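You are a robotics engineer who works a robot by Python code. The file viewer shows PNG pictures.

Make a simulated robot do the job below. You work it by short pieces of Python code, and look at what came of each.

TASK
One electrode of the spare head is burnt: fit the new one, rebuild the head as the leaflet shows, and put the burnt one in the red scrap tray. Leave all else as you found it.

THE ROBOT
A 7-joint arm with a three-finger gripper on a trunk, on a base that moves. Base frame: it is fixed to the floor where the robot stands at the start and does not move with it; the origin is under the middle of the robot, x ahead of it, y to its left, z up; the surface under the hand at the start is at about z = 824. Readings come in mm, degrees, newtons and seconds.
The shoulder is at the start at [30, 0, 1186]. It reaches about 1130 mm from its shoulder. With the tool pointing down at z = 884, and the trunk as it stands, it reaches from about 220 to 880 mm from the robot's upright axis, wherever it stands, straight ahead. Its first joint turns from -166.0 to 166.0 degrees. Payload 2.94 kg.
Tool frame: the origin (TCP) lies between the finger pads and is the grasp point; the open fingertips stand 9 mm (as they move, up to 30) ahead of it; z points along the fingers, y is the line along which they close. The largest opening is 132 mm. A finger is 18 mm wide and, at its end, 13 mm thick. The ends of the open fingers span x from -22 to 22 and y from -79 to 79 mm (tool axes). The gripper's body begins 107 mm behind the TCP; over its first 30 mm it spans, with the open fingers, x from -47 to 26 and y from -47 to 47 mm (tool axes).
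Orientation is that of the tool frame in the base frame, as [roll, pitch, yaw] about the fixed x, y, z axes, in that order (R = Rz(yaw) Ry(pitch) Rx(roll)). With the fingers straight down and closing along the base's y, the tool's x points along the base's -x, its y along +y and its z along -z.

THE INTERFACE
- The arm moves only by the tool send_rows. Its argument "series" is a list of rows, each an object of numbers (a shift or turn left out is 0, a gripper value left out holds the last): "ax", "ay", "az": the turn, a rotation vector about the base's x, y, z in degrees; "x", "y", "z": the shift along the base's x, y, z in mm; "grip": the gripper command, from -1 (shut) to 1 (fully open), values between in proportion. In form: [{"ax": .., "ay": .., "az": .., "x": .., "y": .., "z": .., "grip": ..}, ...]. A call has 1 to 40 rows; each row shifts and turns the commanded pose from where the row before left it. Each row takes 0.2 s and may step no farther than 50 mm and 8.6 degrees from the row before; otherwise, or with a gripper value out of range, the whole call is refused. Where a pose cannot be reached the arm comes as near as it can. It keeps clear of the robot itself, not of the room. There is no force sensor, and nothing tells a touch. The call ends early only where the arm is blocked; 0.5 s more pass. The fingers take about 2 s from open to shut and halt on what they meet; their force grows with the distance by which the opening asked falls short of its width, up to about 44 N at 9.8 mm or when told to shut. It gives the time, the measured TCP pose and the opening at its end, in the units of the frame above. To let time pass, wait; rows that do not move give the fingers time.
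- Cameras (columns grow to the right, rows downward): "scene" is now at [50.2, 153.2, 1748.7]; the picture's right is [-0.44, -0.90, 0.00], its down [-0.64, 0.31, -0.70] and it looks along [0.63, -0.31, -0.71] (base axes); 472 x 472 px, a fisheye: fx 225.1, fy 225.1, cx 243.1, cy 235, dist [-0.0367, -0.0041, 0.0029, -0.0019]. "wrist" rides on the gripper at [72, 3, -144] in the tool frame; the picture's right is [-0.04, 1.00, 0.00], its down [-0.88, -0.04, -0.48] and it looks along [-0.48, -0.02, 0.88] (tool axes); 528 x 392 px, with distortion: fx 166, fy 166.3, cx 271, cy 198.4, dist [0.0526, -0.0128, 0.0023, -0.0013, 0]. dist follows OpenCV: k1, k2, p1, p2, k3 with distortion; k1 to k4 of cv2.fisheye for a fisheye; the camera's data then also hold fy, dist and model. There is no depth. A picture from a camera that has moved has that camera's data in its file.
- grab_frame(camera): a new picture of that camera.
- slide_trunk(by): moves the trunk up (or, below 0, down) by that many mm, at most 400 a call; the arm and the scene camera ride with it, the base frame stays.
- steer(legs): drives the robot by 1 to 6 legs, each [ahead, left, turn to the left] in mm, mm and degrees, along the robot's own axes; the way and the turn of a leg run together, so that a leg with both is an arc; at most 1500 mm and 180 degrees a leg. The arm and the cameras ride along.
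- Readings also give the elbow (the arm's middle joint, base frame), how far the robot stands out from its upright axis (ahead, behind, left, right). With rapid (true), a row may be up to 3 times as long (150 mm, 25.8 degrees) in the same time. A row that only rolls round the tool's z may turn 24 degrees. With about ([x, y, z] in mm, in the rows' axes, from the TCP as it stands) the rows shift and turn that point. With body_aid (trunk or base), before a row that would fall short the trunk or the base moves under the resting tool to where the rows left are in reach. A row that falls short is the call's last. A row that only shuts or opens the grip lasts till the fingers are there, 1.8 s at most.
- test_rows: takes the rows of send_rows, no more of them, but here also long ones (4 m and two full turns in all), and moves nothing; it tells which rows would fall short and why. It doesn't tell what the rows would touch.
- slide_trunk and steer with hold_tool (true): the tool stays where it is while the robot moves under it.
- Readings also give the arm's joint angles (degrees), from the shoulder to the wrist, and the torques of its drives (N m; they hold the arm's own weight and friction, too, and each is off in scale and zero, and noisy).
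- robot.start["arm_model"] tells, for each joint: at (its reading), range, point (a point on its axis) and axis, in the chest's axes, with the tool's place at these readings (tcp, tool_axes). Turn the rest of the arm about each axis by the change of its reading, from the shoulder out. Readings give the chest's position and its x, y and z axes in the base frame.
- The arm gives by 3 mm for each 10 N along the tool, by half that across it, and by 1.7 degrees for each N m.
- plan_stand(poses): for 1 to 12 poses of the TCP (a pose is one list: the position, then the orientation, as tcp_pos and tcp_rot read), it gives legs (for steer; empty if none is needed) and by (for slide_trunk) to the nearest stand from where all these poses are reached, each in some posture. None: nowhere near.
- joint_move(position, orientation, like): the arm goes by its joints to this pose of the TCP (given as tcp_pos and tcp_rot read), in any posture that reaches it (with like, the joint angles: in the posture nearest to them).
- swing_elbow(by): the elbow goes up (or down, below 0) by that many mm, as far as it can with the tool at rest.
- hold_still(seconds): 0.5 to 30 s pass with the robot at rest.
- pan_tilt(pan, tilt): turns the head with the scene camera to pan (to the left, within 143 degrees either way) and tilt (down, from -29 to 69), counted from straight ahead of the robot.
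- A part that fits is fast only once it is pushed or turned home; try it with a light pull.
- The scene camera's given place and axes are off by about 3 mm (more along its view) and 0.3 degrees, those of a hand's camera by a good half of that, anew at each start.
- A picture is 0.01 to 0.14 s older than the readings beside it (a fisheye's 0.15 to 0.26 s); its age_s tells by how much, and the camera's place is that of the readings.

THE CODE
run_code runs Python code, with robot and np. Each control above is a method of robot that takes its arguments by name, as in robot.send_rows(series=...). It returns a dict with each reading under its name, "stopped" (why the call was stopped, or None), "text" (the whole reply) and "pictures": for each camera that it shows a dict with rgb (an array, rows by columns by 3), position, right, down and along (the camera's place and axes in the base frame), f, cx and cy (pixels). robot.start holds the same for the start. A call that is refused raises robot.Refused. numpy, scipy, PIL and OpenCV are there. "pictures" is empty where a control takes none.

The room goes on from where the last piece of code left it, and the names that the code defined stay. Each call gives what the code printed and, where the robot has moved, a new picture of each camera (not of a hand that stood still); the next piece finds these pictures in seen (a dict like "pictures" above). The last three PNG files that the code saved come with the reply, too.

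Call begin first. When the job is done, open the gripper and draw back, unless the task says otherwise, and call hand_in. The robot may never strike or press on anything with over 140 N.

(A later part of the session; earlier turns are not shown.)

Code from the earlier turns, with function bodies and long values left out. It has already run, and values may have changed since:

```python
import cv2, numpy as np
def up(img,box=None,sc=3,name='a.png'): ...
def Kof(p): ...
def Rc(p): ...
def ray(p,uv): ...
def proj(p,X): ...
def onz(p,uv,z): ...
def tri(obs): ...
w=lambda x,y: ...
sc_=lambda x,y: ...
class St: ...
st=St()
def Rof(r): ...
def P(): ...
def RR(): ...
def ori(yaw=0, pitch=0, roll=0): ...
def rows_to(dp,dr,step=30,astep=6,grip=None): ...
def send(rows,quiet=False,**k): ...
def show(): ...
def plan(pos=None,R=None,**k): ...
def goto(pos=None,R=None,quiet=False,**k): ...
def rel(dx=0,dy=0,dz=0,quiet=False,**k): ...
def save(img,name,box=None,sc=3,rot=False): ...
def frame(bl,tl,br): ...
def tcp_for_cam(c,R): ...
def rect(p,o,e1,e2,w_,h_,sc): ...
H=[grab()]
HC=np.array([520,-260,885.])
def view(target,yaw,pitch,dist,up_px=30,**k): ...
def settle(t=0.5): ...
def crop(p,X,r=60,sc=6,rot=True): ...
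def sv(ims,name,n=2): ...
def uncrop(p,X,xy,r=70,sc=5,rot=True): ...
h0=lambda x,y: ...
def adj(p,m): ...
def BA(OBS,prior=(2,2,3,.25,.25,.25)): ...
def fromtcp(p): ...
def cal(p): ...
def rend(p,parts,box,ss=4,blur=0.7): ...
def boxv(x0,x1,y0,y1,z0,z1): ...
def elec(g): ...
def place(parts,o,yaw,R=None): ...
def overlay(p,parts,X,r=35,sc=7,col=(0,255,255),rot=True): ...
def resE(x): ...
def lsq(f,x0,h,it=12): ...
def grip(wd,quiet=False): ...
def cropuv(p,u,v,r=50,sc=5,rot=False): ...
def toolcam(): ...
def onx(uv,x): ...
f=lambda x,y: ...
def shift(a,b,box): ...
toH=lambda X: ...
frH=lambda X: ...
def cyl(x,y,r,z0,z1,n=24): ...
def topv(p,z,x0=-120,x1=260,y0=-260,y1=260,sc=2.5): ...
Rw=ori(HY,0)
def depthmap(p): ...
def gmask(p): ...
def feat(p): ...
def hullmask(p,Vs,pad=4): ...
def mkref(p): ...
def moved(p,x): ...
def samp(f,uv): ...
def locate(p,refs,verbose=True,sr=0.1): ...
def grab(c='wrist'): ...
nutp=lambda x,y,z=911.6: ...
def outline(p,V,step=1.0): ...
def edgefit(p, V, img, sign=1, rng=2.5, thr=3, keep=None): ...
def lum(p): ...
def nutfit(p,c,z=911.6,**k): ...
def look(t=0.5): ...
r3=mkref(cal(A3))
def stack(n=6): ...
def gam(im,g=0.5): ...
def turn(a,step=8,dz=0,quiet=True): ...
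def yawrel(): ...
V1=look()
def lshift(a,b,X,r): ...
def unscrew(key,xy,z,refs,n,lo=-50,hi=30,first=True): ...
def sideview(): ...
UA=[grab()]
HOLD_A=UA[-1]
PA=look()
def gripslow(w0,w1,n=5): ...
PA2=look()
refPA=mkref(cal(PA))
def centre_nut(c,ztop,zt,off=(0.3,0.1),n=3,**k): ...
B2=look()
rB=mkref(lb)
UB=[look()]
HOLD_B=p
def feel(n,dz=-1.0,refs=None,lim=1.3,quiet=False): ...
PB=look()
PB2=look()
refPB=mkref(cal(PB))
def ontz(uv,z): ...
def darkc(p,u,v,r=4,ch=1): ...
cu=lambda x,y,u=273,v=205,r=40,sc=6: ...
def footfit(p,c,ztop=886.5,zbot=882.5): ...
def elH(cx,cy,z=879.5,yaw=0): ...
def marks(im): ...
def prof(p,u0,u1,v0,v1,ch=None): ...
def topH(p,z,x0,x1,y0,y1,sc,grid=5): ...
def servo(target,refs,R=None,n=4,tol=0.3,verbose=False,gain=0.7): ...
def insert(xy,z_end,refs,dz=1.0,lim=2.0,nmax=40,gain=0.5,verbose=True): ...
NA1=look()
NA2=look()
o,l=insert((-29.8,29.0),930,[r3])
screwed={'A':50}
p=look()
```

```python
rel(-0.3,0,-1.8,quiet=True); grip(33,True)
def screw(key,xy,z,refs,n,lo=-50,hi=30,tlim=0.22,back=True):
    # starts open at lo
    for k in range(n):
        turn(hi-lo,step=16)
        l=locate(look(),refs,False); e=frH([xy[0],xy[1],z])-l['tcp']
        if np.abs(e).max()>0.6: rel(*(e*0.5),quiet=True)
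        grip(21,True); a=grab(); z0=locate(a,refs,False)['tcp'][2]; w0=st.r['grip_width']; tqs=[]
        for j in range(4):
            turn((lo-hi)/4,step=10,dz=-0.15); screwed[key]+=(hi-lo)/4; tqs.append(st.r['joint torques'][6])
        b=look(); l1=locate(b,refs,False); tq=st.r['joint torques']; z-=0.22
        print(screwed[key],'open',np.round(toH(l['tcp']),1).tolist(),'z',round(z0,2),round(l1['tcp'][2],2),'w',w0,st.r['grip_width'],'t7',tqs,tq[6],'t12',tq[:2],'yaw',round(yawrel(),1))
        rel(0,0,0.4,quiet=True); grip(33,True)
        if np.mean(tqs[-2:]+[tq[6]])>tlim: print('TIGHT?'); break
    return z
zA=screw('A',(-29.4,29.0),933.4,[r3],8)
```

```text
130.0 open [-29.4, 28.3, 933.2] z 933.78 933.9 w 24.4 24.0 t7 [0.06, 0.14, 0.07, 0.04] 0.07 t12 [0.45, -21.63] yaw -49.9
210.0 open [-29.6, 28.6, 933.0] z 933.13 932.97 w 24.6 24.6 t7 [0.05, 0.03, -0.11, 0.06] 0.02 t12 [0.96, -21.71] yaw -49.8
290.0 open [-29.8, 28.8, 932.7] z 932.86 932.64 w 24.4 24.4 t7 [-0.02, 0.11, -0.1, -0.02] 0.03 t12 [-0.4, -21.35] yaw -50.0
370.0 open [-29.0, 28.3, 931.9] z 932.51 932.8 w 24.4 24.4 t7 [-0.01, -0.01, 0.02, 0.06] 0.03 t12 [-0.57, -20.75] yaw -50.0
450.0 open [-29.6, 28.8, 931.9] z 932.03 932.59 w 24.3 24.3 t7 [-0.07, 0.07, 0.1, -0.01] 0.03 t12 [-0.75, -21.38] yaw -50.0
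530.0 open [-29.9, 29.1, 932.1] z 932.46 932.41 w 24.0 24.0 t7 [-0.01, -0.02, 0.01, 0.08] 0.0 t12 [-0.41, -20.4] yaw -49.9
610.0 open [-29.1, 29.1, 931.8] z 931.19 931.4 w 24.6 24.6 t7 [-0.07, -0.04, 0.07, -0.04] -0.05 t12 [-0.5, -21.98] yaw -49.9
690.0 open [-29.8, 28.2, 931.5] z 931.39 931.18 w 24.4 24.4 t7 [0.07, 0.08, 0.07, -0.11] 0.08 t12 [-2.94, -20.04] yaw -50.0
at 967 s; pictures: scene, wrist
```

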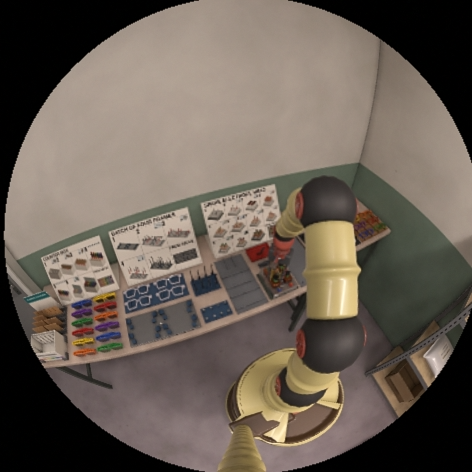

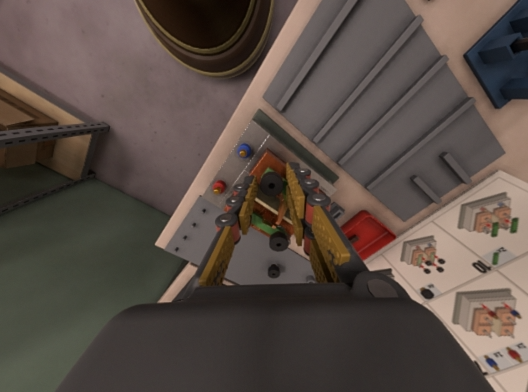

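```python
zA=screw('A',(-29.5,28.8),zA,[r3],7)
turn(50,step=16); grip(38,True); rel(0,0,55,step=12,quiet=True)
goto(frH([115,-151,985]),Rw,quiet=True); goto(frH([115,-151,893]),Rw,step=15,quiet=True)
l=servo([114.9,-151.2,878],[refPB],Rw,n=3,verbose=True); l=servo([114.9,-151.2,862.5],[refPB],Rw,n=5,verbose=True); p=look(); show()
sv([gam(cropuv(q,273,185,25,12,True),.6) for q in (p,PB2)],'b.png',2)
```

```text
770.0 open [-29.9, 29.2, 930.6] z 931.2 931.48 w 24.3 24.3 t7 [-0.05, -0.08, -0.02, 0.0] 0.1 t12 [-2.43, -21.79] yaw -50.1
850.0 open [-29.0, 28.9, 930.8] z 931.6 931.44 w 24.0 24.0 t7 [0.06, 0.06, -0.08, -0.15] -0.02 t12 [-0.71, -22.18] yaw -49.8
930.0 open [-29.7, 29.8, 931.3] z 931.4 931.13 w 24.5 23.6 t7 [-0.13, -0.03, 0.04, -0.08] -0.01 t12 [-0.92, -20.89] yaw -49.8
1010.0 open [-29.2, 28.2, 931.0] z 930.14 930.19 w 24.3 24.3 t7 [0.04, -0.04, 0.06, -0.09] -0.04 t12 [-0.46, -23.23] yaw -49.8
1090.0 open [-29.3, 27.8, 930.5] z 929.85 929.86 w 24.3 24.3 t7 [0.1, -0.13, 0.04, -0.05] 0.05 t12 [-2.31, -22.69] yaw -50.1
1170.0 open [-29.7, 28.9, 930.0] z 930.11 930.4 w 24.5 24.5 t7 [0.04, -0.13, 0.07, -0.15] 0.0 t12 [-0.94, -21.67] yaw -50.2
1250.0 open [-29.6, 28.5, 929.5] z 930.15 929.82 w 24.1 24.1 t7 [0.08, -0.13, -0.15, -0.09] 0.01 t12 [-1.2, -20.48] yaw -49.9
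servo [0.31, -0.96, -16.37] [0.03, 0.14, -0.25] 0.63
servo [0.7, 0.37, -0.31] [-0.09, 0.08, 0.25] 0.74
servo [0.69, 0.36, -0.4] [-0.09, 0.08, 0.25] 0.74
servo [0.73, 0.34, -15.86] [-0.09, 0.08, 0.25] 0.74
servo [0.05, -0.12, 1.09] [-0.22, 0.02, -0.18] 0.82
servo [0.12, 0.27, -0.39] [-0.18, 0.08, -0.2] 0.84
t 1045.0 pos [628.0, -416.0, 862.8] rot [179.9, 0.0, 178.0] w 37.6 q [35.0, 45.9, 25.1, 60.7, 0.2, 48.1, -33.2] tq [-0.56, -33.61, -22.25, -12.02, -0.21, -0.07, -0.04]
at 1045 s; pictures: scene, wrist, b.png
```

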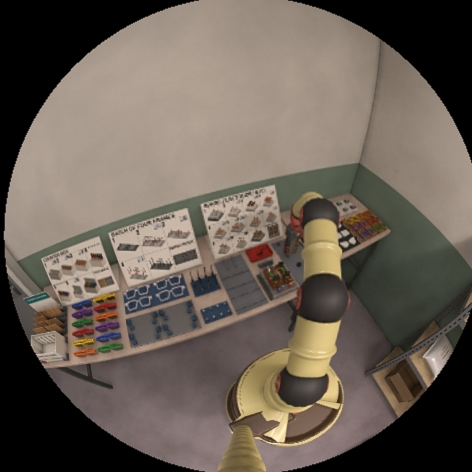

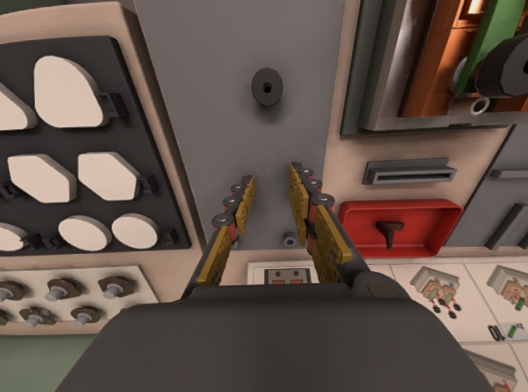

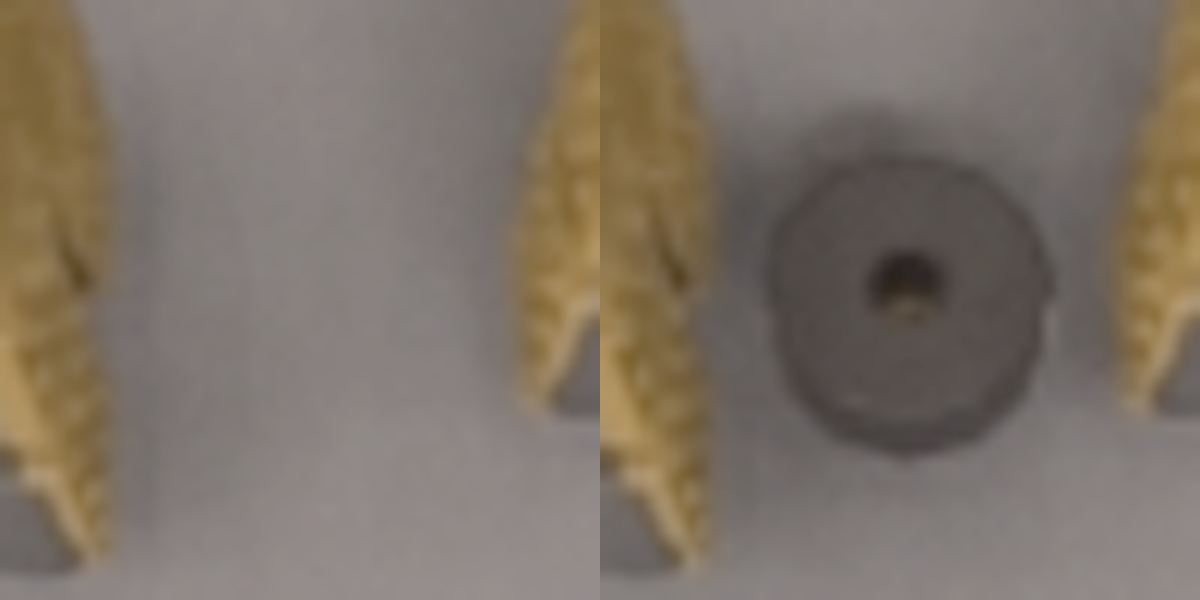

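```python
X0=p; print('now',toH(onz(cal(p),(267,88),845)))
print('t853',toH(onz(cal(NA1),(274,235),845)),'t866',toH(onz(cal(NA2),(183,233),845)),'t888',toH(onz(cal(o[-1]),(179,242),845)))
rel(0,0,40,step=15,quiet=True); X1=look(); rel(0,0,80,step=20,quiet=True); goto(frH([80,-60,985]),Rw,quiet=True); X2=look()
save(gam(X0['rgb'],.7),'a.png',box=(200,30,340,270),sc=4,rot=True); save(gam(X2['rgb'],.7),'b.png',box=(120,20,420,240),sc=4.5,rot=True)
```

```text
now [  29.2 -150.3  845. ]
t853 [ 108.4 -148.6  845. ] t866 [ 108.2 -144.8  845. ] t888 [ 106.9 -143.3  845. ]
at 1050 s; pictures: scene, wrist, a.png, b.png
```

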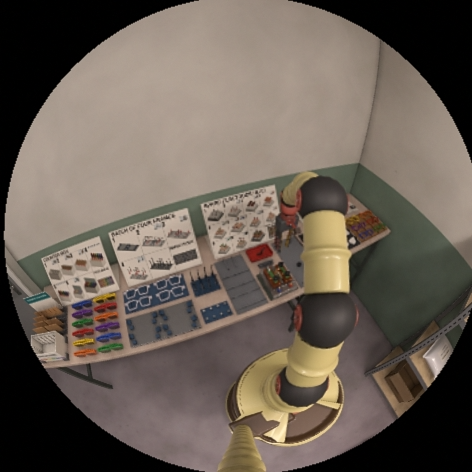

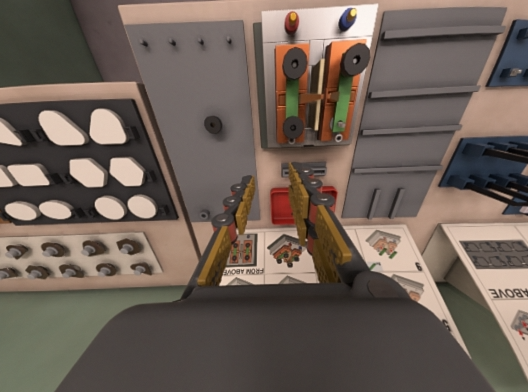

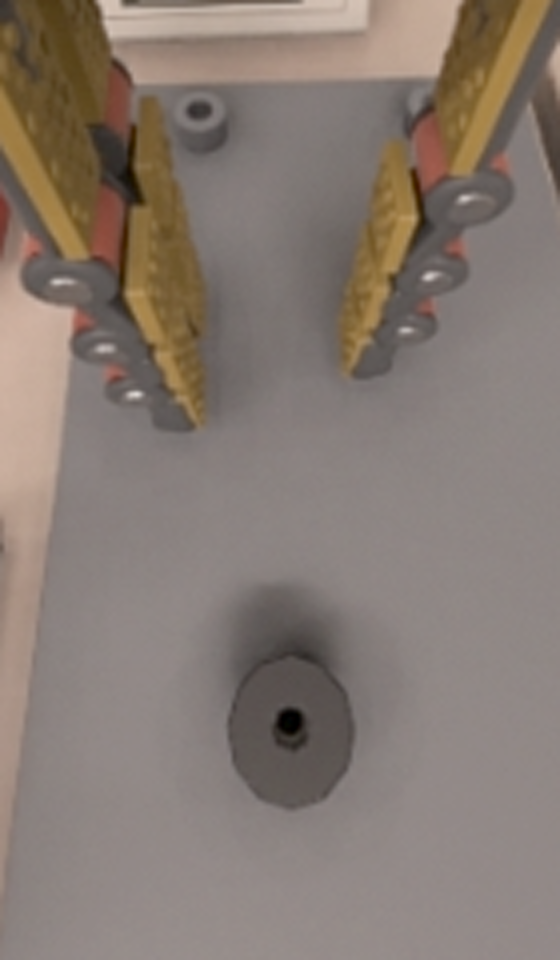

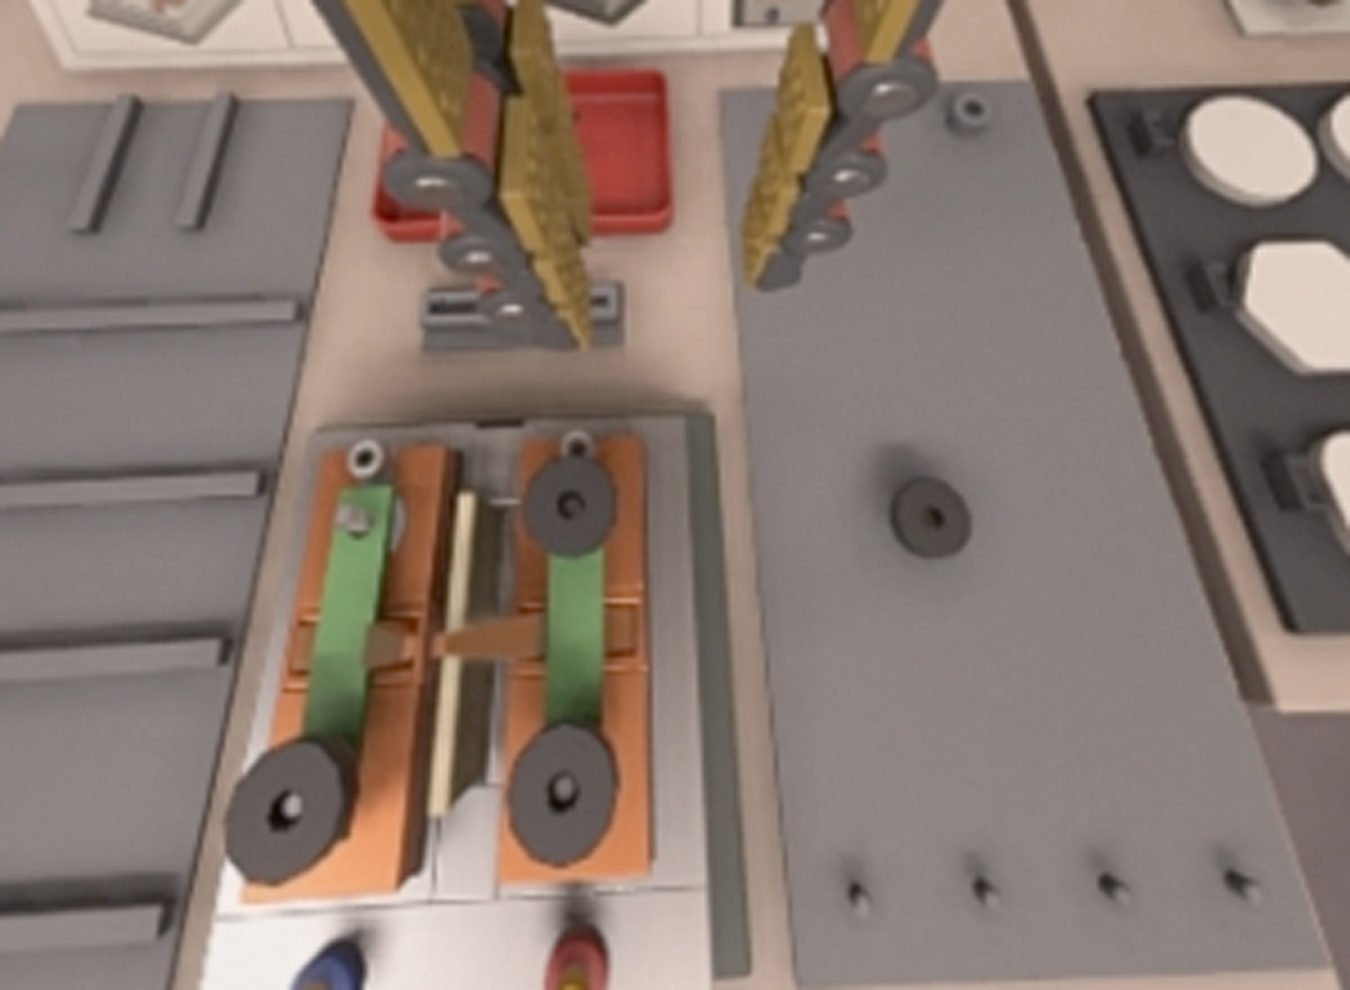

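```python
def findnut(p,c,rad=30):
    q=cal(p); u,v=np.round(proj(q,np.r_[c[:2],845])).astype(int); g=p['rgb'].astype(float).max(2); sub=g[v-rad:v+rad,u-rad:u+rad]
    b=cv2.blur(sub,(15,15)); j=np.unravel_index(b.argmin(),b.shape); X=onz(q,(u-rad+j[1],v-rad+j[0]),841)
    for i in range(2): X,gr,qq=nutfit(q,X,845)
    return X,gr,qq
c=frH([29,-150,845])
for q in (X0,X1,X2): X,gr,qq=findnut(q,c,18); print(toH(X),round(gr,2),round(qq,2))
goto(np.r_[X[:2],985]+[25,0,0],Rw,quiet=True); goto(np.r_[X[:2],900]+[25,0,0],Rw,step=20,quiet=True); X3=look(); X,gr,qq=findnut(X3,X,14); print(toH(X),gr,qq)
X4=look(1.5); X,gr,qq=findnut(X4,X,14); print(toH(X),gr,qq)
sv([gam(crop(cal(q),X,25,10),.6) for q in (X3,X4)],'a.png',2)
```

```text
[  29.  -150.5  845. ] 0.14 0.73
[  28.6 -151.3  845. ] 0.11 0.77
[  28.1 -151.4  845. ] -0.14 0.88
[  28.4 -150.3  845. ] -0.07609921060975 0.8966264602159583
[  28.4 -150.2  845. ] -0.08035799129616676 0.9005074764763498
at 1054 s; pictures: scene, wrist, a.png
```

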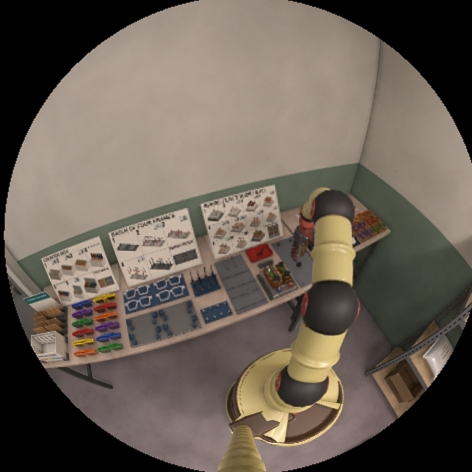

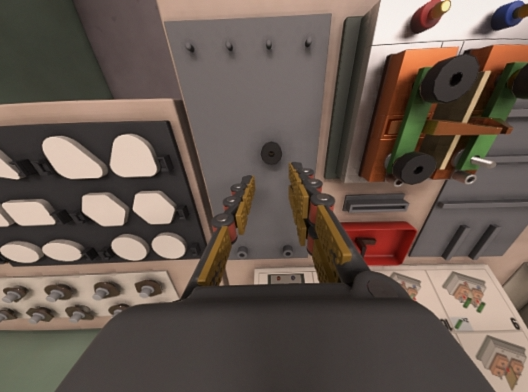

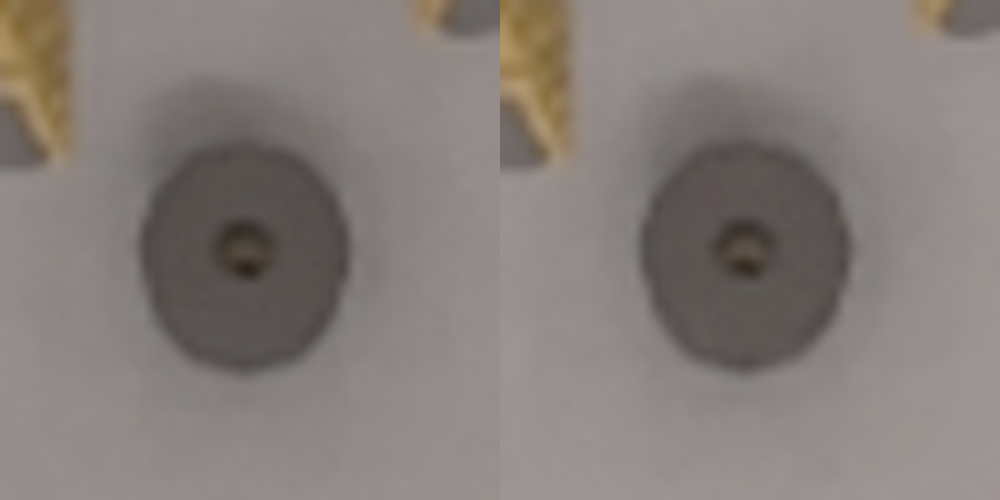

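```python
for nm,q in (('PB2',PB2),('t853',NA1),('t888',o[-1])):
    Y,gr,qq=findnut(q,frH([113,-150,845]),12); print(nm,toH(Y),round(gr,2),round(qq,2))
Y,gr,qq=nutfit(cal(PA2),frH([41,-150,0]),845); offA=Y[:2]-PA2['tcp'][:2]; print('ref off',offA)
Y,gr,qq=nutfit(cal(PB2),frH([115,-151,0]),845); print('ref off',Y[:2]-PB2['tcp'][:2],PB2['tcp'])
goto(np.r_[X[:2],885],Rw,step=15,quiet=True); p=look(); l=locate(p,[refPA]); Y,gr,qq=nutfit(l,X,845); print(toH(Y),gr,qq)
lp=locate(PA2,[refPA]); Y0,_,_=nutfit(lp,frH([41,-150,0]),845); off=toH(Y0)[:2]-toH(lp['tcp'])[:2]; print(off)
tg=toH(Y)[:2]-off
l=servo([tg[0],tg[1],862.8],[refPA],Rw,n=5,verbose=True); p=look(); l=locate(p,[refPA]); Y,gr,qq=nutfit(l,X,845); print(toH(Y)[:2]-toH(l['tcp'])[:2],gr,qq)
sv([gam(cropuv(q,273,185,25,12,True),.6) for q in (p,PB2)],'b.png',2)
```

```text
PB2 [ 118.1 -140.4  845. ] 0.17 0.17
t853 [  90.6 -147.9  845. ] 0.03 0.24
t888 [ 114.3 -146.2  845. ] -0.13 0.37
ref off [1.3 0.8]
ref off [0.8 0.7] [ 628.2 -416.3  861.8]
loc [29.62, -151.51, 884.0] rot [0.04, -0.25, 0.05] corr [-0.62, -0.95, 1.1, -0.05, 0.06, -0.05] n 25981 fit 0.69
[  29.5 -151.   845. ] -0.1014722254036953 0.8343235543469723
loc [41.3, -149.92, 862.75] rot [-0.11, -0.41, -0.18] corr [0.0, 0.03, -0.15, -0.0, -0.11, 0.02] n 26759 fit 0.9
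[1.2 0.9]
servo [-1.41, -0.3, -21.2] [-0.04, 0.25, -0.05] 0.69
servo [-0.28, 0.28, -0.39] [0.03, -0.08, -0.04] 0.78
loc [28.59, -152.13, 863.21] rot [-0.03, 0.08, 0.04] corr [1.22, -1.04, 0.31, 0.06, -0.03, -0.06] n 25306 fit 0.78
[1. 1.] -0.1327728067541048 0.805029854131101
at 1058 s; pictures: scene, wrist, b.png
```

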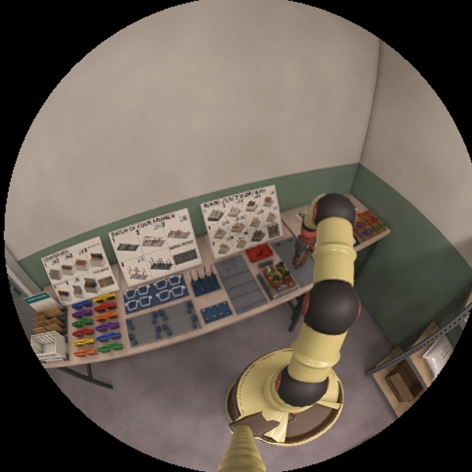

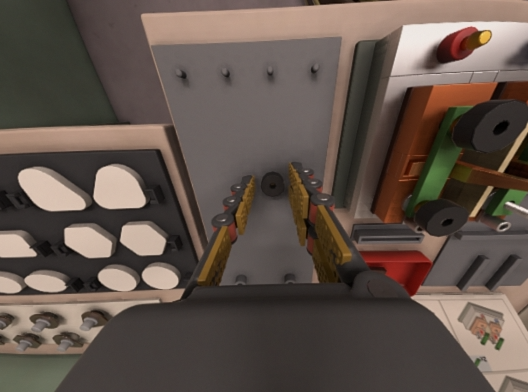

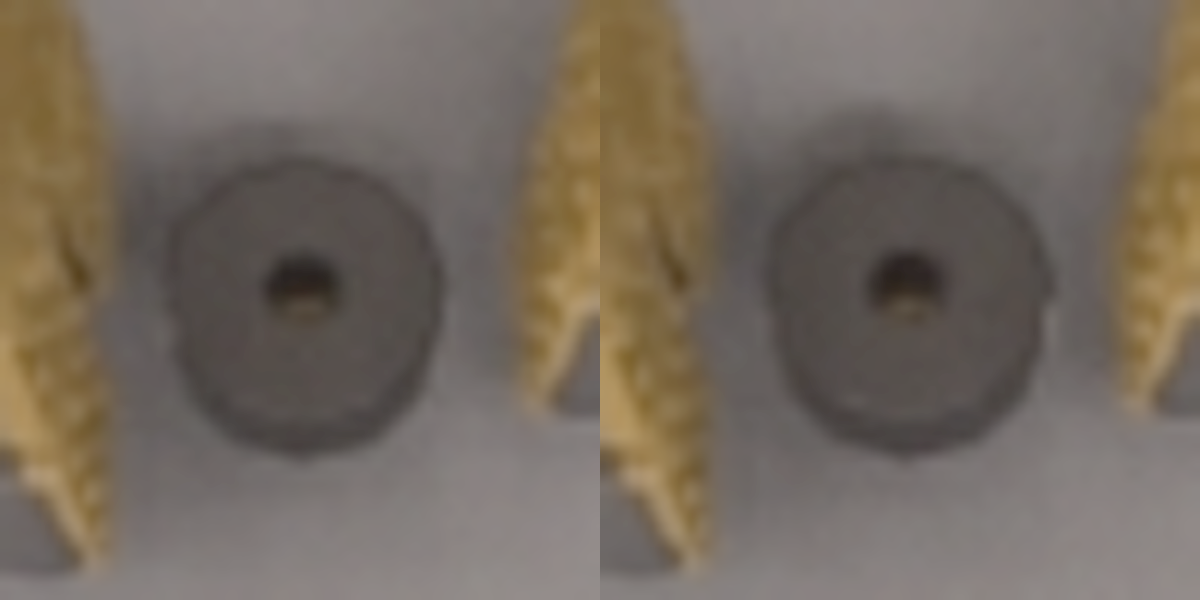

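```python
rel(0.1,0.2,-0.3,quiet=True); gripslow(37,21,5); NB1=look(); locate(NB1,[refPA]); show()
rel(0,0,8,step=2,quiet=True); rel(0,0,112,step=20,quiet=True); goto(frH([30.5,28.6,983]),Rw,quiet=True)
l=servo([30.5,28.6,957],[rB],Rw,n=4,verbose=True); NB2=look(); locate(NB2,[rB])
for q in (UB[0],UB[3],HOLD_B,PB,NB1,NB2,NA2,B2): print(np.round(darkc(q,272.2,185.3,r=6,ch=2),2).tolist(),np.round(lshift(dict(cal(HOLD_B)),dict(cal(HOLD_B),rgb=q['rgb']),cal(HOLD_B)['tcp']+[0,0,-18],(6,6)),2).tolist())
sv([gam(cropuv(q,273,185,20,12,True),.6) for q in (NB2,HOLD_B,NA2)],'a.png',3)
```

```text
loc [28.23, -151.52, 863.03] rot [0.2, 0.28, 0.03] corr [1.18, -1.01, 0.23, -0.11, 0.09, -0.07] n 25912 fit 0.78
t 1061.1 pos [539.7, -413.4, 862.8] rot [179.7, -0.2, 178.1] w 24.2 q [39.1, 35.7, 31.1, 72.6, 0.0, 40.7, -37.2] tq [-0.91, -30.44, -21.34, -10.61, -0.21, -0.01, 0.04]
servo [-0.27, 1.41, -25.48] [0.34, 0.02, -0.16] 0.7
servo [0.28, 0.83, -0.5] [0.31, 0.01, -0.15] 0.77
servo [-0.31, 0.61, -0.05] [0.24, -0.06, 0.37] 0.77
servo [0.38, -0.2, -0.44] [-0.03, 0.08, 0.02] 0.77
loc [30.26, 28.83, 957.36] rot [0.01, -0.01, -0.07] corr [-0.09, -1.84, -0.64, 0.01, -0.01, 0.13] n 19305 fit 0.77
[271.79, 185.09] [0.08, -0.57]
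[271.81, 185.16] [-0.02, -0.22]
[271.78, 185.26] [0.0, 0.0]
[271.93, 185.57] [0.08, 0.09]
[271.94, 185.56] [0.1, 0.3]
[271.88, 185.43] [0.0, 0.12]
[272.02, 185.85] [0.25, 0.49]
[272.11, 185.61] [0.26, 0.14]
at 1070 s; pictures: scene, wrist, a.png
```

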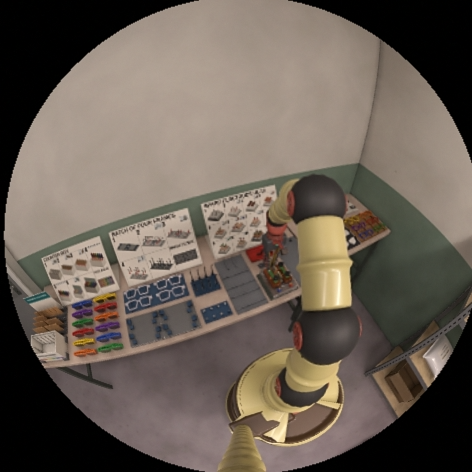

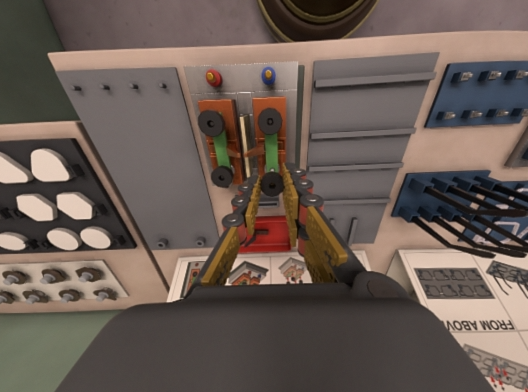

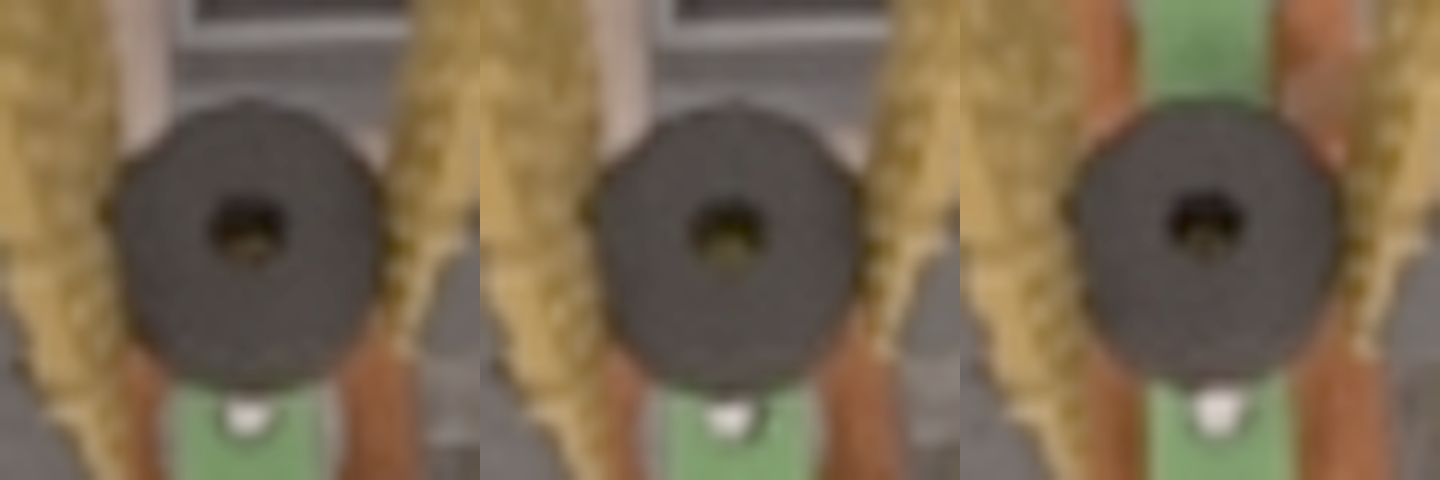

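```python
l=servo([30.3,28.7,946],[rB],Rw,n=6,verbose=True)
o,l=insert((30.3,28.7),940,[rB])
if l['tcp'][2]<941:
    turn(50,step=8); o2,l=insert((30.3,28.7),930,[rB],gain=0,lim=1.3)
sv([gam(cropuv(q,273,185,20,12,True),.6) for q in (o[0],o[-1],grab())],'a.png',3)
```

```text
servo [0.01, -0.16, -11.35] [-0.01, 0.01, 0.06] 0.77
servo [0.47, 0.31, -0.05] [-0.02, 0.0, 0.06] 0.8
servo [0.54, 0.31, -0.14] [-0.02, 0.01, 0.06] 0.8
servo [-0.04, -0.17, 0.69] [-0.02, 0.0, 0.06] 0.81
servo [-0.24, 0.29, -0.42] [-0.03, 0.01, 0.07] 0.8
[30.59, 28.48, 944.87] lag -0.57 dtq [ 0.5  0.4  0.1 -0.4  0.  -0.  -0. ] w 24.2
[30.5, 28.46, 944.75] lag 0.31 dtq [ 0.3  0.1  0.2 -0.1 -0.  -0.1 -0. ] w 24.2
[30.92, 29.03, 943.35] lag -0.09 dtq [ 0.1  0.8  0.3 -0.1  0.  -0.1 -0. ] w 24.2
[30.49, 28.66, 942.43] lag -0.01 dtq [ 0.2  0.1  0.1 -0.2 -0.  -0.1  0. ] w 24.2
[30.49, 28.31, 941.58] lag 0.14 dtq [ 0.2 -0.   0.1 -0.3 -0.  -0.2 -0. ] w 24.2
[30.02, 28.87, 940.01] lag -0.43 dtq [ 0.3 -0.1  0.1 -0.1 -0.   0.  -0. ] w 24.2
[30.57, 29.34, 939.17] lag -0.27 dtq [ 0.3 -0.  -0.1 -0.2 -0.  -0.  -0. ] w 24.2
[30.14, 28.89, 938.27] lag 0.41 dtq [ 0.2  0.1  0.5  0.7 -0.   0.2 -0.1] w 24.2
[30.64, 29.15, 937.24] lag 0.38 dtq [-0.5  0.2  0.2  0.1  0.1  0.  -0.1] w 24.2
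[30.86, 28.83, 936.88] lag 1.02 dtq [-0.3  0.1 -0.2  0.1  0.   0.  -0. ] w 24.2
[30.69, 29.33, 935.36] lag 0.5 dtq [-0.2  0.   0.  -0.1  0.1  0.  -0.1] w 24.2
[30.84, 28.97, 934.45] lag 0.59 dtq [-0.2  0.1  0.2 -0.1  0.   0.  -0.1] w 24.2
[30.42, 28.98, 933.81] lag 0.95 dtq [ 0.2 -0.2  0.2  0.7  0.   0.1 -0.1] w 24.2
[30.54, 28.97, 933.4] lag 1.54 dtq [ 0.6  1.3  2.1  2.1 -0.2  0.5  0. ] w 24.2
contact
at 1092 s; pictures: scene, wrist, a.png
```

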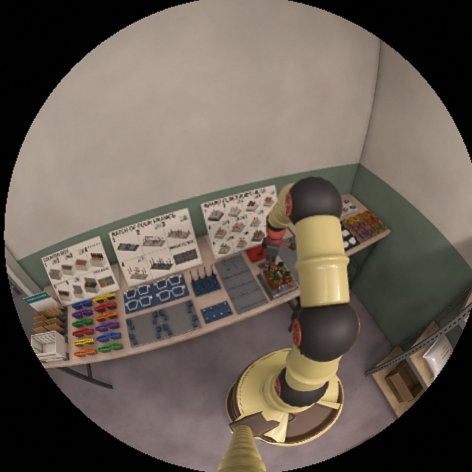

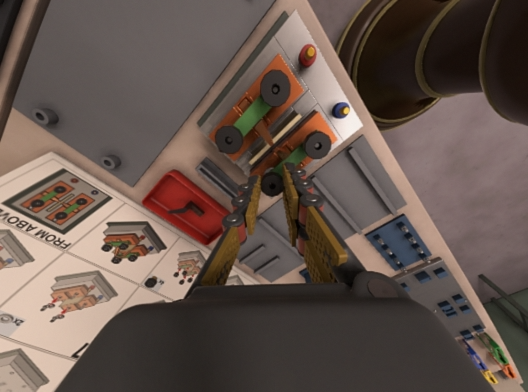

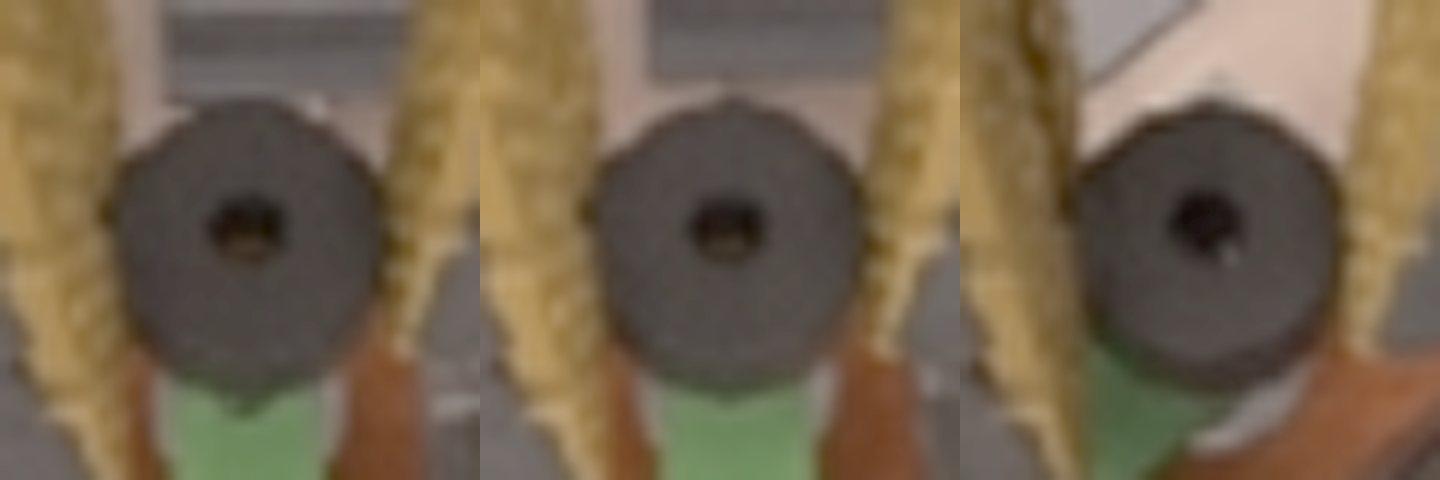

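```python
rel(0,0,-0.5,quiet=True); turn(-80,step=5,dz=-0.3); p=look(); la=locate(p,[rB]); show(); screwed['B']=80
rel(0,0,3.5,step=1.5,quiet=True); p=look(); lb=locate(p,[rB]); show()
if lb['tcp'][2]-la['tcp'][2]<0.7:
    rel(0,0,-2.2,quiet=True); grip(33,True); zB=screw('B',(30.5,28.8),933.2,[rB],8,lo=-30,hi=50)
```

```text
loc [29.34, 29.05, 932.98] rot [0.02, 0.07, -29.99] corr [0.49, -1.69, -0.52, -0.01, -0.02, 0.01] n 15280 fit 0.67
t 1096.0 pos [547.8, -232.3, 933.5] rot [180.0, -0.1, 148.0] w 24.2 q [24.4, 18.6, 34.7, 88.3, 0.3, 38.3, 7.4] tq [-0.07, -22.49, -17.84, -9.52, -0.26, -0.18, -0.01]
loc [29.3, 29.09, 933.08] rot [0.04, 0.08, -29.99] corr [0.46, -1.55, -0.42, 0.01, -0.02, 0.01] n 15268 fit 0.67
t 1097.2 pos [547.8, -232.4, 933.5] rot [180.0, -0.1, 148.0] w 24.2 q [24.4, 18.4, 34.7, 88.5, 0.4, 38.3, 7.3] tq [0.2, -27.67, -22.97, -12.34, -0.44, -0.04, -0.01]
160.0 open [29.8, 29.2, 932.3] z 932.65 932.66 w 24.4 23.7 t7 [-0.04, 0.05, -0.07, -0.1] 0.01 t12 [1.13, -24.06] yaw -29.7
240.0 open [30.4, 28.4, 932.0] z 932.53 932.64 w 24.7 24.6 t7 [0.01, 0.01, -0.07, -0.03] -0.03 t12 [-0.11, -25.34] yaw -30.1
320.0 open [30.9, 29.3, 933.2] z 933.37 932.96 w 24.2 24.2 t7 [0.09, -0.13, -0.12, -0.06] 0.05 t12 [-2.2, -24.27] yaw -30.0
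400.0 open [30.4, 30.0, 932.3] z 932.97 932.86 w 24.4 24.4 t7 [-0.07, -0.03, -0.1, 0.07] 0.02 t12 [-0.73, -24.29] yaw -30.0
480.0 open [30.7, 28.6, 932.4] z 932.26 931.99 w 24.0 24.0 t7 [0.05, 0.05, -0.02, 0.0] 0.01 t12 [-0.36, -23.89] yaw -30.1
560.0 open [31.2, 28.9, 931.7] z 931.55 931.67 w 24.5 24.6 t7 [0.09, -0.08, 0.12, 0.09] 0.05 t12 [-0.66, -23.5] yaw -30.1
640.0 open [30.1, 28.8, 930.7] z 932.69 932.79 w 24.4 24.4 t7 [-0.06, -0.02, -0.01, -0.04] 0.05 t12 [-0.86, -23.89] yaw -29.8
720.0 open [31.1, 28.9, 931.8] z 931.04 931.09 w 24.5 24.5 t7 [0.03, -0.02, -0.1, 0.04] 0.07 t12 [-0.7, -25.69] yaw -30.2
at 1173 s; pictures: scene, wrist
```

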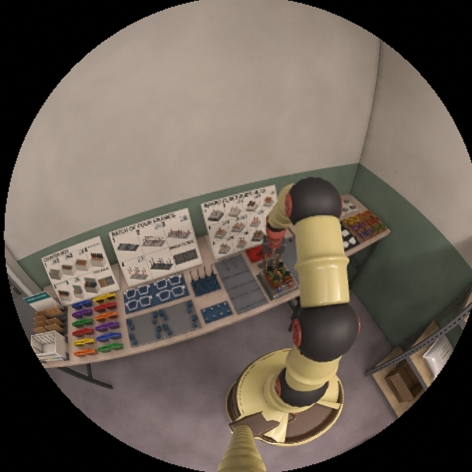

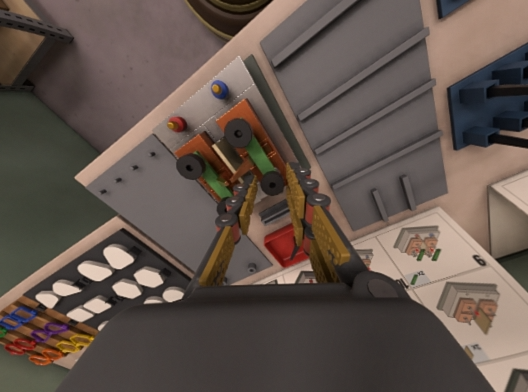

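```python
zB=screw('B',(30.5,28.8),zB,[rB],8,lo=-30,hi=50)
```

```text
800.0 open [30.1, 29.2, 931.2] z 931.16 931.18 w 24.2 24.2 t7 [-0.03, -0.09, -0.14, -0.08] 0.11 t12 [0.88, -24.71] yaw -30.0
880.0 open [30.5, 28.2, 931.1] z 931.08 930.94 w 24.3 24.3 t7 [-0.04, -0.01, -0.04, 0.01] 0.07 t12 [-1.0, -23.77] yaw -29.9
960.0 open [29.4, 29.1, 930.5] z 931.04 930.96 w 24.1 24.1 t7 [0.03, -0.07, 0.06, 0.09] 0.0 t12 [-2.2, -24.01] yaw -29.9
1040.0 open [30.8, 28.5, 930.6] z 930.63 930.34 w 24.2 24.2 t7 [-0.16, -0.02, 0.03, 0.01] 0.09 t12 [-2.41, -24.2] yaw -30.1
1120.0 open [30.4, 29.0, 929.8] z 930.2 930.38 w 24.4 24.4 t7 [0.04, -0.01, 0.09, -0.12] -0.03 t12 [-0.66, -24.49] yaw -30.0
1200.0 open [30.6, 28.7, 930.1] z 930.1 930.06 w 24.1 24.1 t7 [-0.12, 0.09, 0.08, 0.04] 0.0 t12 [-0.27, -24.55] yaw -30.2
1280.0 open [30.1, 29.0, 929.9] z 929.86 929.85 w 24.9 24.3 t7 [0.01, -0.13, 0.04, 0.08] 0.1 t12 [-0.84, -24.21] yaw -30.2
1360.0 open [30.9, 29.2, 929.4] z 929.63 929.51 w 24.5 24.5 t7 [0.0, -0.02, 0.06, 0.11] -0.01 t12 [-2.07, -23.92] yaw -29.7
at 1243 s; pictures: scene, wrist
```

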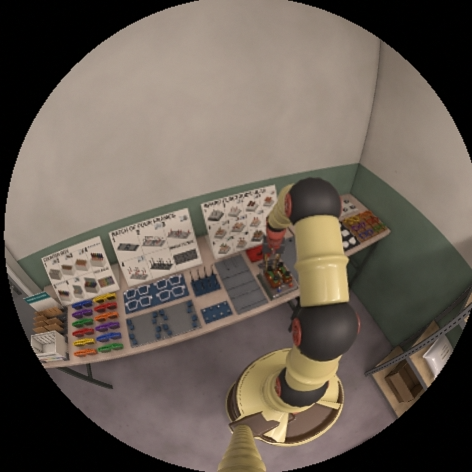

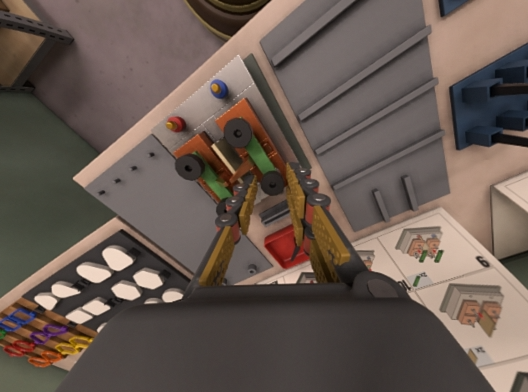

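```python
def finestroke(key,xy,z,refs,lo,hi,pre=None,gw=20,tlim=0.3,step=5):
    turn(hi-yawrel(),step=16)
    l=locate(look(),refs,False); e=frH([xy[0],xy[1],z])-l['tcp']
    if np.abs(e).max()>0.6: rel(*(e*0.5),quiet=True)
    grip(gw,True); y0=yawrel(); log=[]; hit=0; tight=False
    for j in range(int((hi-lo)/step)):
        turn(-step,step=2.5,dz=-0.03); screwed[key]+=step; t7=st.r['joint torques'][6]; log.append((t7,round(yawrel()-y0+step*(j+1),1),st.r['grip_width']))
        hit=hit+1 if abs(t7)>tlim else 0
        if hit>=2: tight=True; break
    print(screwed[key],'t7',[a[0] for a in log]); print('   lag',[float(a[1]) for a in log],'w',[a[2] for a in log][::3])
    p=look(); print('   rest',st.r['joint torques'],'yaw',round(yawrel(),1))
    return tight,p
for k in range(3):
    tight,p=finestroke('B',(30.5,28.8),929.4,[rB],-30,50)
    if tight: print('tight'); break
    rel(0,0,0.3,quiet=True); grip(33,True)
```

```text
1440.0 t7 [0.09, 0.09, 0.11, 0.1, 0.13, 0.08, 0.09, 0.1, 0.02, 0.06, 0.08, 0.11, -0.1, 0.09, 0.16, 0.14]
   lag [0.1, 0.0, 0.1, 0.2, 0.2, 0.0, -0.0, 0.1, 0.0, -0.1, 0.0, -0.1, 0.4, 0.1, 0.2, 0.0] w [24.7, 24.7, 24.2, 24.2, 24.0, 24.0]
   rest [-0.91, -24.19, -20.73, -12.44, -0.04, -1.35, 0.03] yaw -30.0
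1520.0 t7 [0.1, 0.12, 0.21, 0.18, 0.17, 0.07, 0.14, 0.03, 0.16, 0.14, 0.06, 0.14, 0.13, 0.15, 0.23, 0.22]
   lag [0.1, 0.1, 0.2, 0.0, 0.2, -0.1, 0.1, -0.0, -0.2, 0.3, 0.0, 0.2, -0.0, -0.0, -0.0, 0.4] w [24.3, 24.3, 24.3, 24.3, 23.8, 23.8]
   rest [-0.86, -25.42, -21.7, -12.82, -0.2, -0.98, 0.18] yaw -29.9
1600.0 t7 [0.21, 0.19, 0.16, 0.09, 0.22, 0.1, 0.15, 0.1, 0.19, 0.19, 0.25, 0.32, 0.28, 0.28, 0.28, 0.33]
   lag [-0.0, -0.1, 0.1, -0.0, 0.3, -0.0, -0.2, 0.4, 0.2, 0.1, -0.0, 0.2, 0.4, 0.2, 0.2, 0.2] w [24.3, 24.3, 24.2, 24.2, 24.2, 24.2]
   rest [-0.62, -25.46, -21.37, -12.23, -0.04, -1.17, 0.2] yaw -29.8
at 1295 s; pictures: scene, wrist
```

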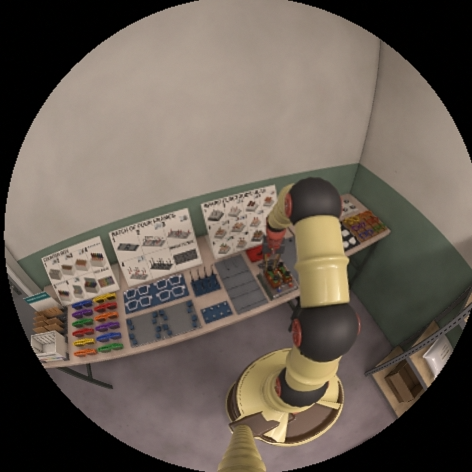

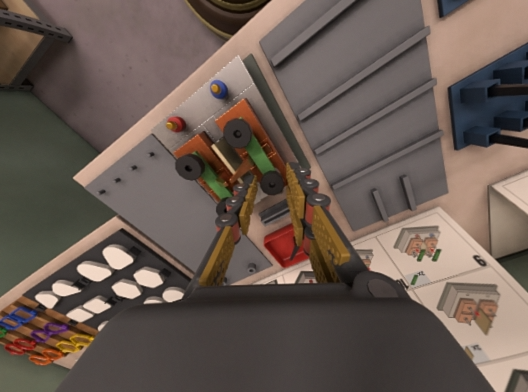

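```python
turn(30,step=16); grip(38,True); rel(0,0,50,step=12,quiet=True)
def heights(V):
    a,b=cal(H[5]),cal(V); r={}
    for n,X,rr in (('NA',[-30,31,911.6],(5,3)),('NB',[30,31,911.6],(5,3)),('NC',[-30,-31,911.6],(4,3)),('ND',[30,-31,911.6],(4,3)),('sA',[-20,39,888],(4,3)),('sB',[17,39,888],(4,3)),('blkA',[-50,50,880],(5,6)),('blkB',[50,50,880],(5,6)),('sepA',[-14,0,898],(3,2)),('sepB',[13,0,898],(3,2))):
        r[n]=lshift(a,b,frH(X),rr)
    print({k:v.tolist() for k,v in r.items()})
    base=lambda x:r['blkA'][1]+(r['blkB'][1]-r['blkA'][1])*(x+50)/100
    print('dz mm: NA',round((r['NA'][1]-base(-30))/.7,2),'NB',round((r['NB'][1]-base(30))/.7,2),'strap front',round((r['sA'][1]-base(-20))/.7,2),'strap rear',round((r['sB'][1]-base(17))/.7,2))
def sideview():
    t,R=view(HC,-90,42,245,45)
    goto(t+[0,0,10],R,quiet=True,grip=0.8); goto(H[5]['tcp'],H[5]['R'],quiet=True); return look()
V6=sideview(); heights(V1); heights(V6)
sv([gam(crop(cal(p),frH([0,31,895]),45,9)) for p in (H[5],V6)],'b.png',1)
```

```text
{'NA': [0.72, -0.05], 'NB': [0.68, -0.48], 'NC': [2.87, -0.15], 'ND': [-0.66, -0.09], 'sA': [1.83, -0.2], 'sB': [0.57, -0.44], 'blkA': [0.75, -0.47], 'blkB': [0.62, -0.4], 'sepA': [-0.74, -0.34], 'sepB': [0.72, -0.45]}
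dz mm: NA 0.58 NB -0.09 strap front 0.36 strap rear -0.02
{'NA': [-0.14, -0.27], 'NB': [-0.44, -0.65], 'NC': [-0.27, -0.64], 'ND': [-0.36, -0.5], 'sA': [-1.39, -0.73], 'sB': [-0.1, -0.94], 'blkA': [-0.51, -0.16], 'blkB': [-0.91, -0.41], 'sepA': [-0.34, -0.57], 'sepB': [-0.85, -0.5]}
dz mm: NA -0.09 NB -0.41 strap front -0.71 strap rear -0.88
at 1305 s; pictures: scene, wrist, b.png
```

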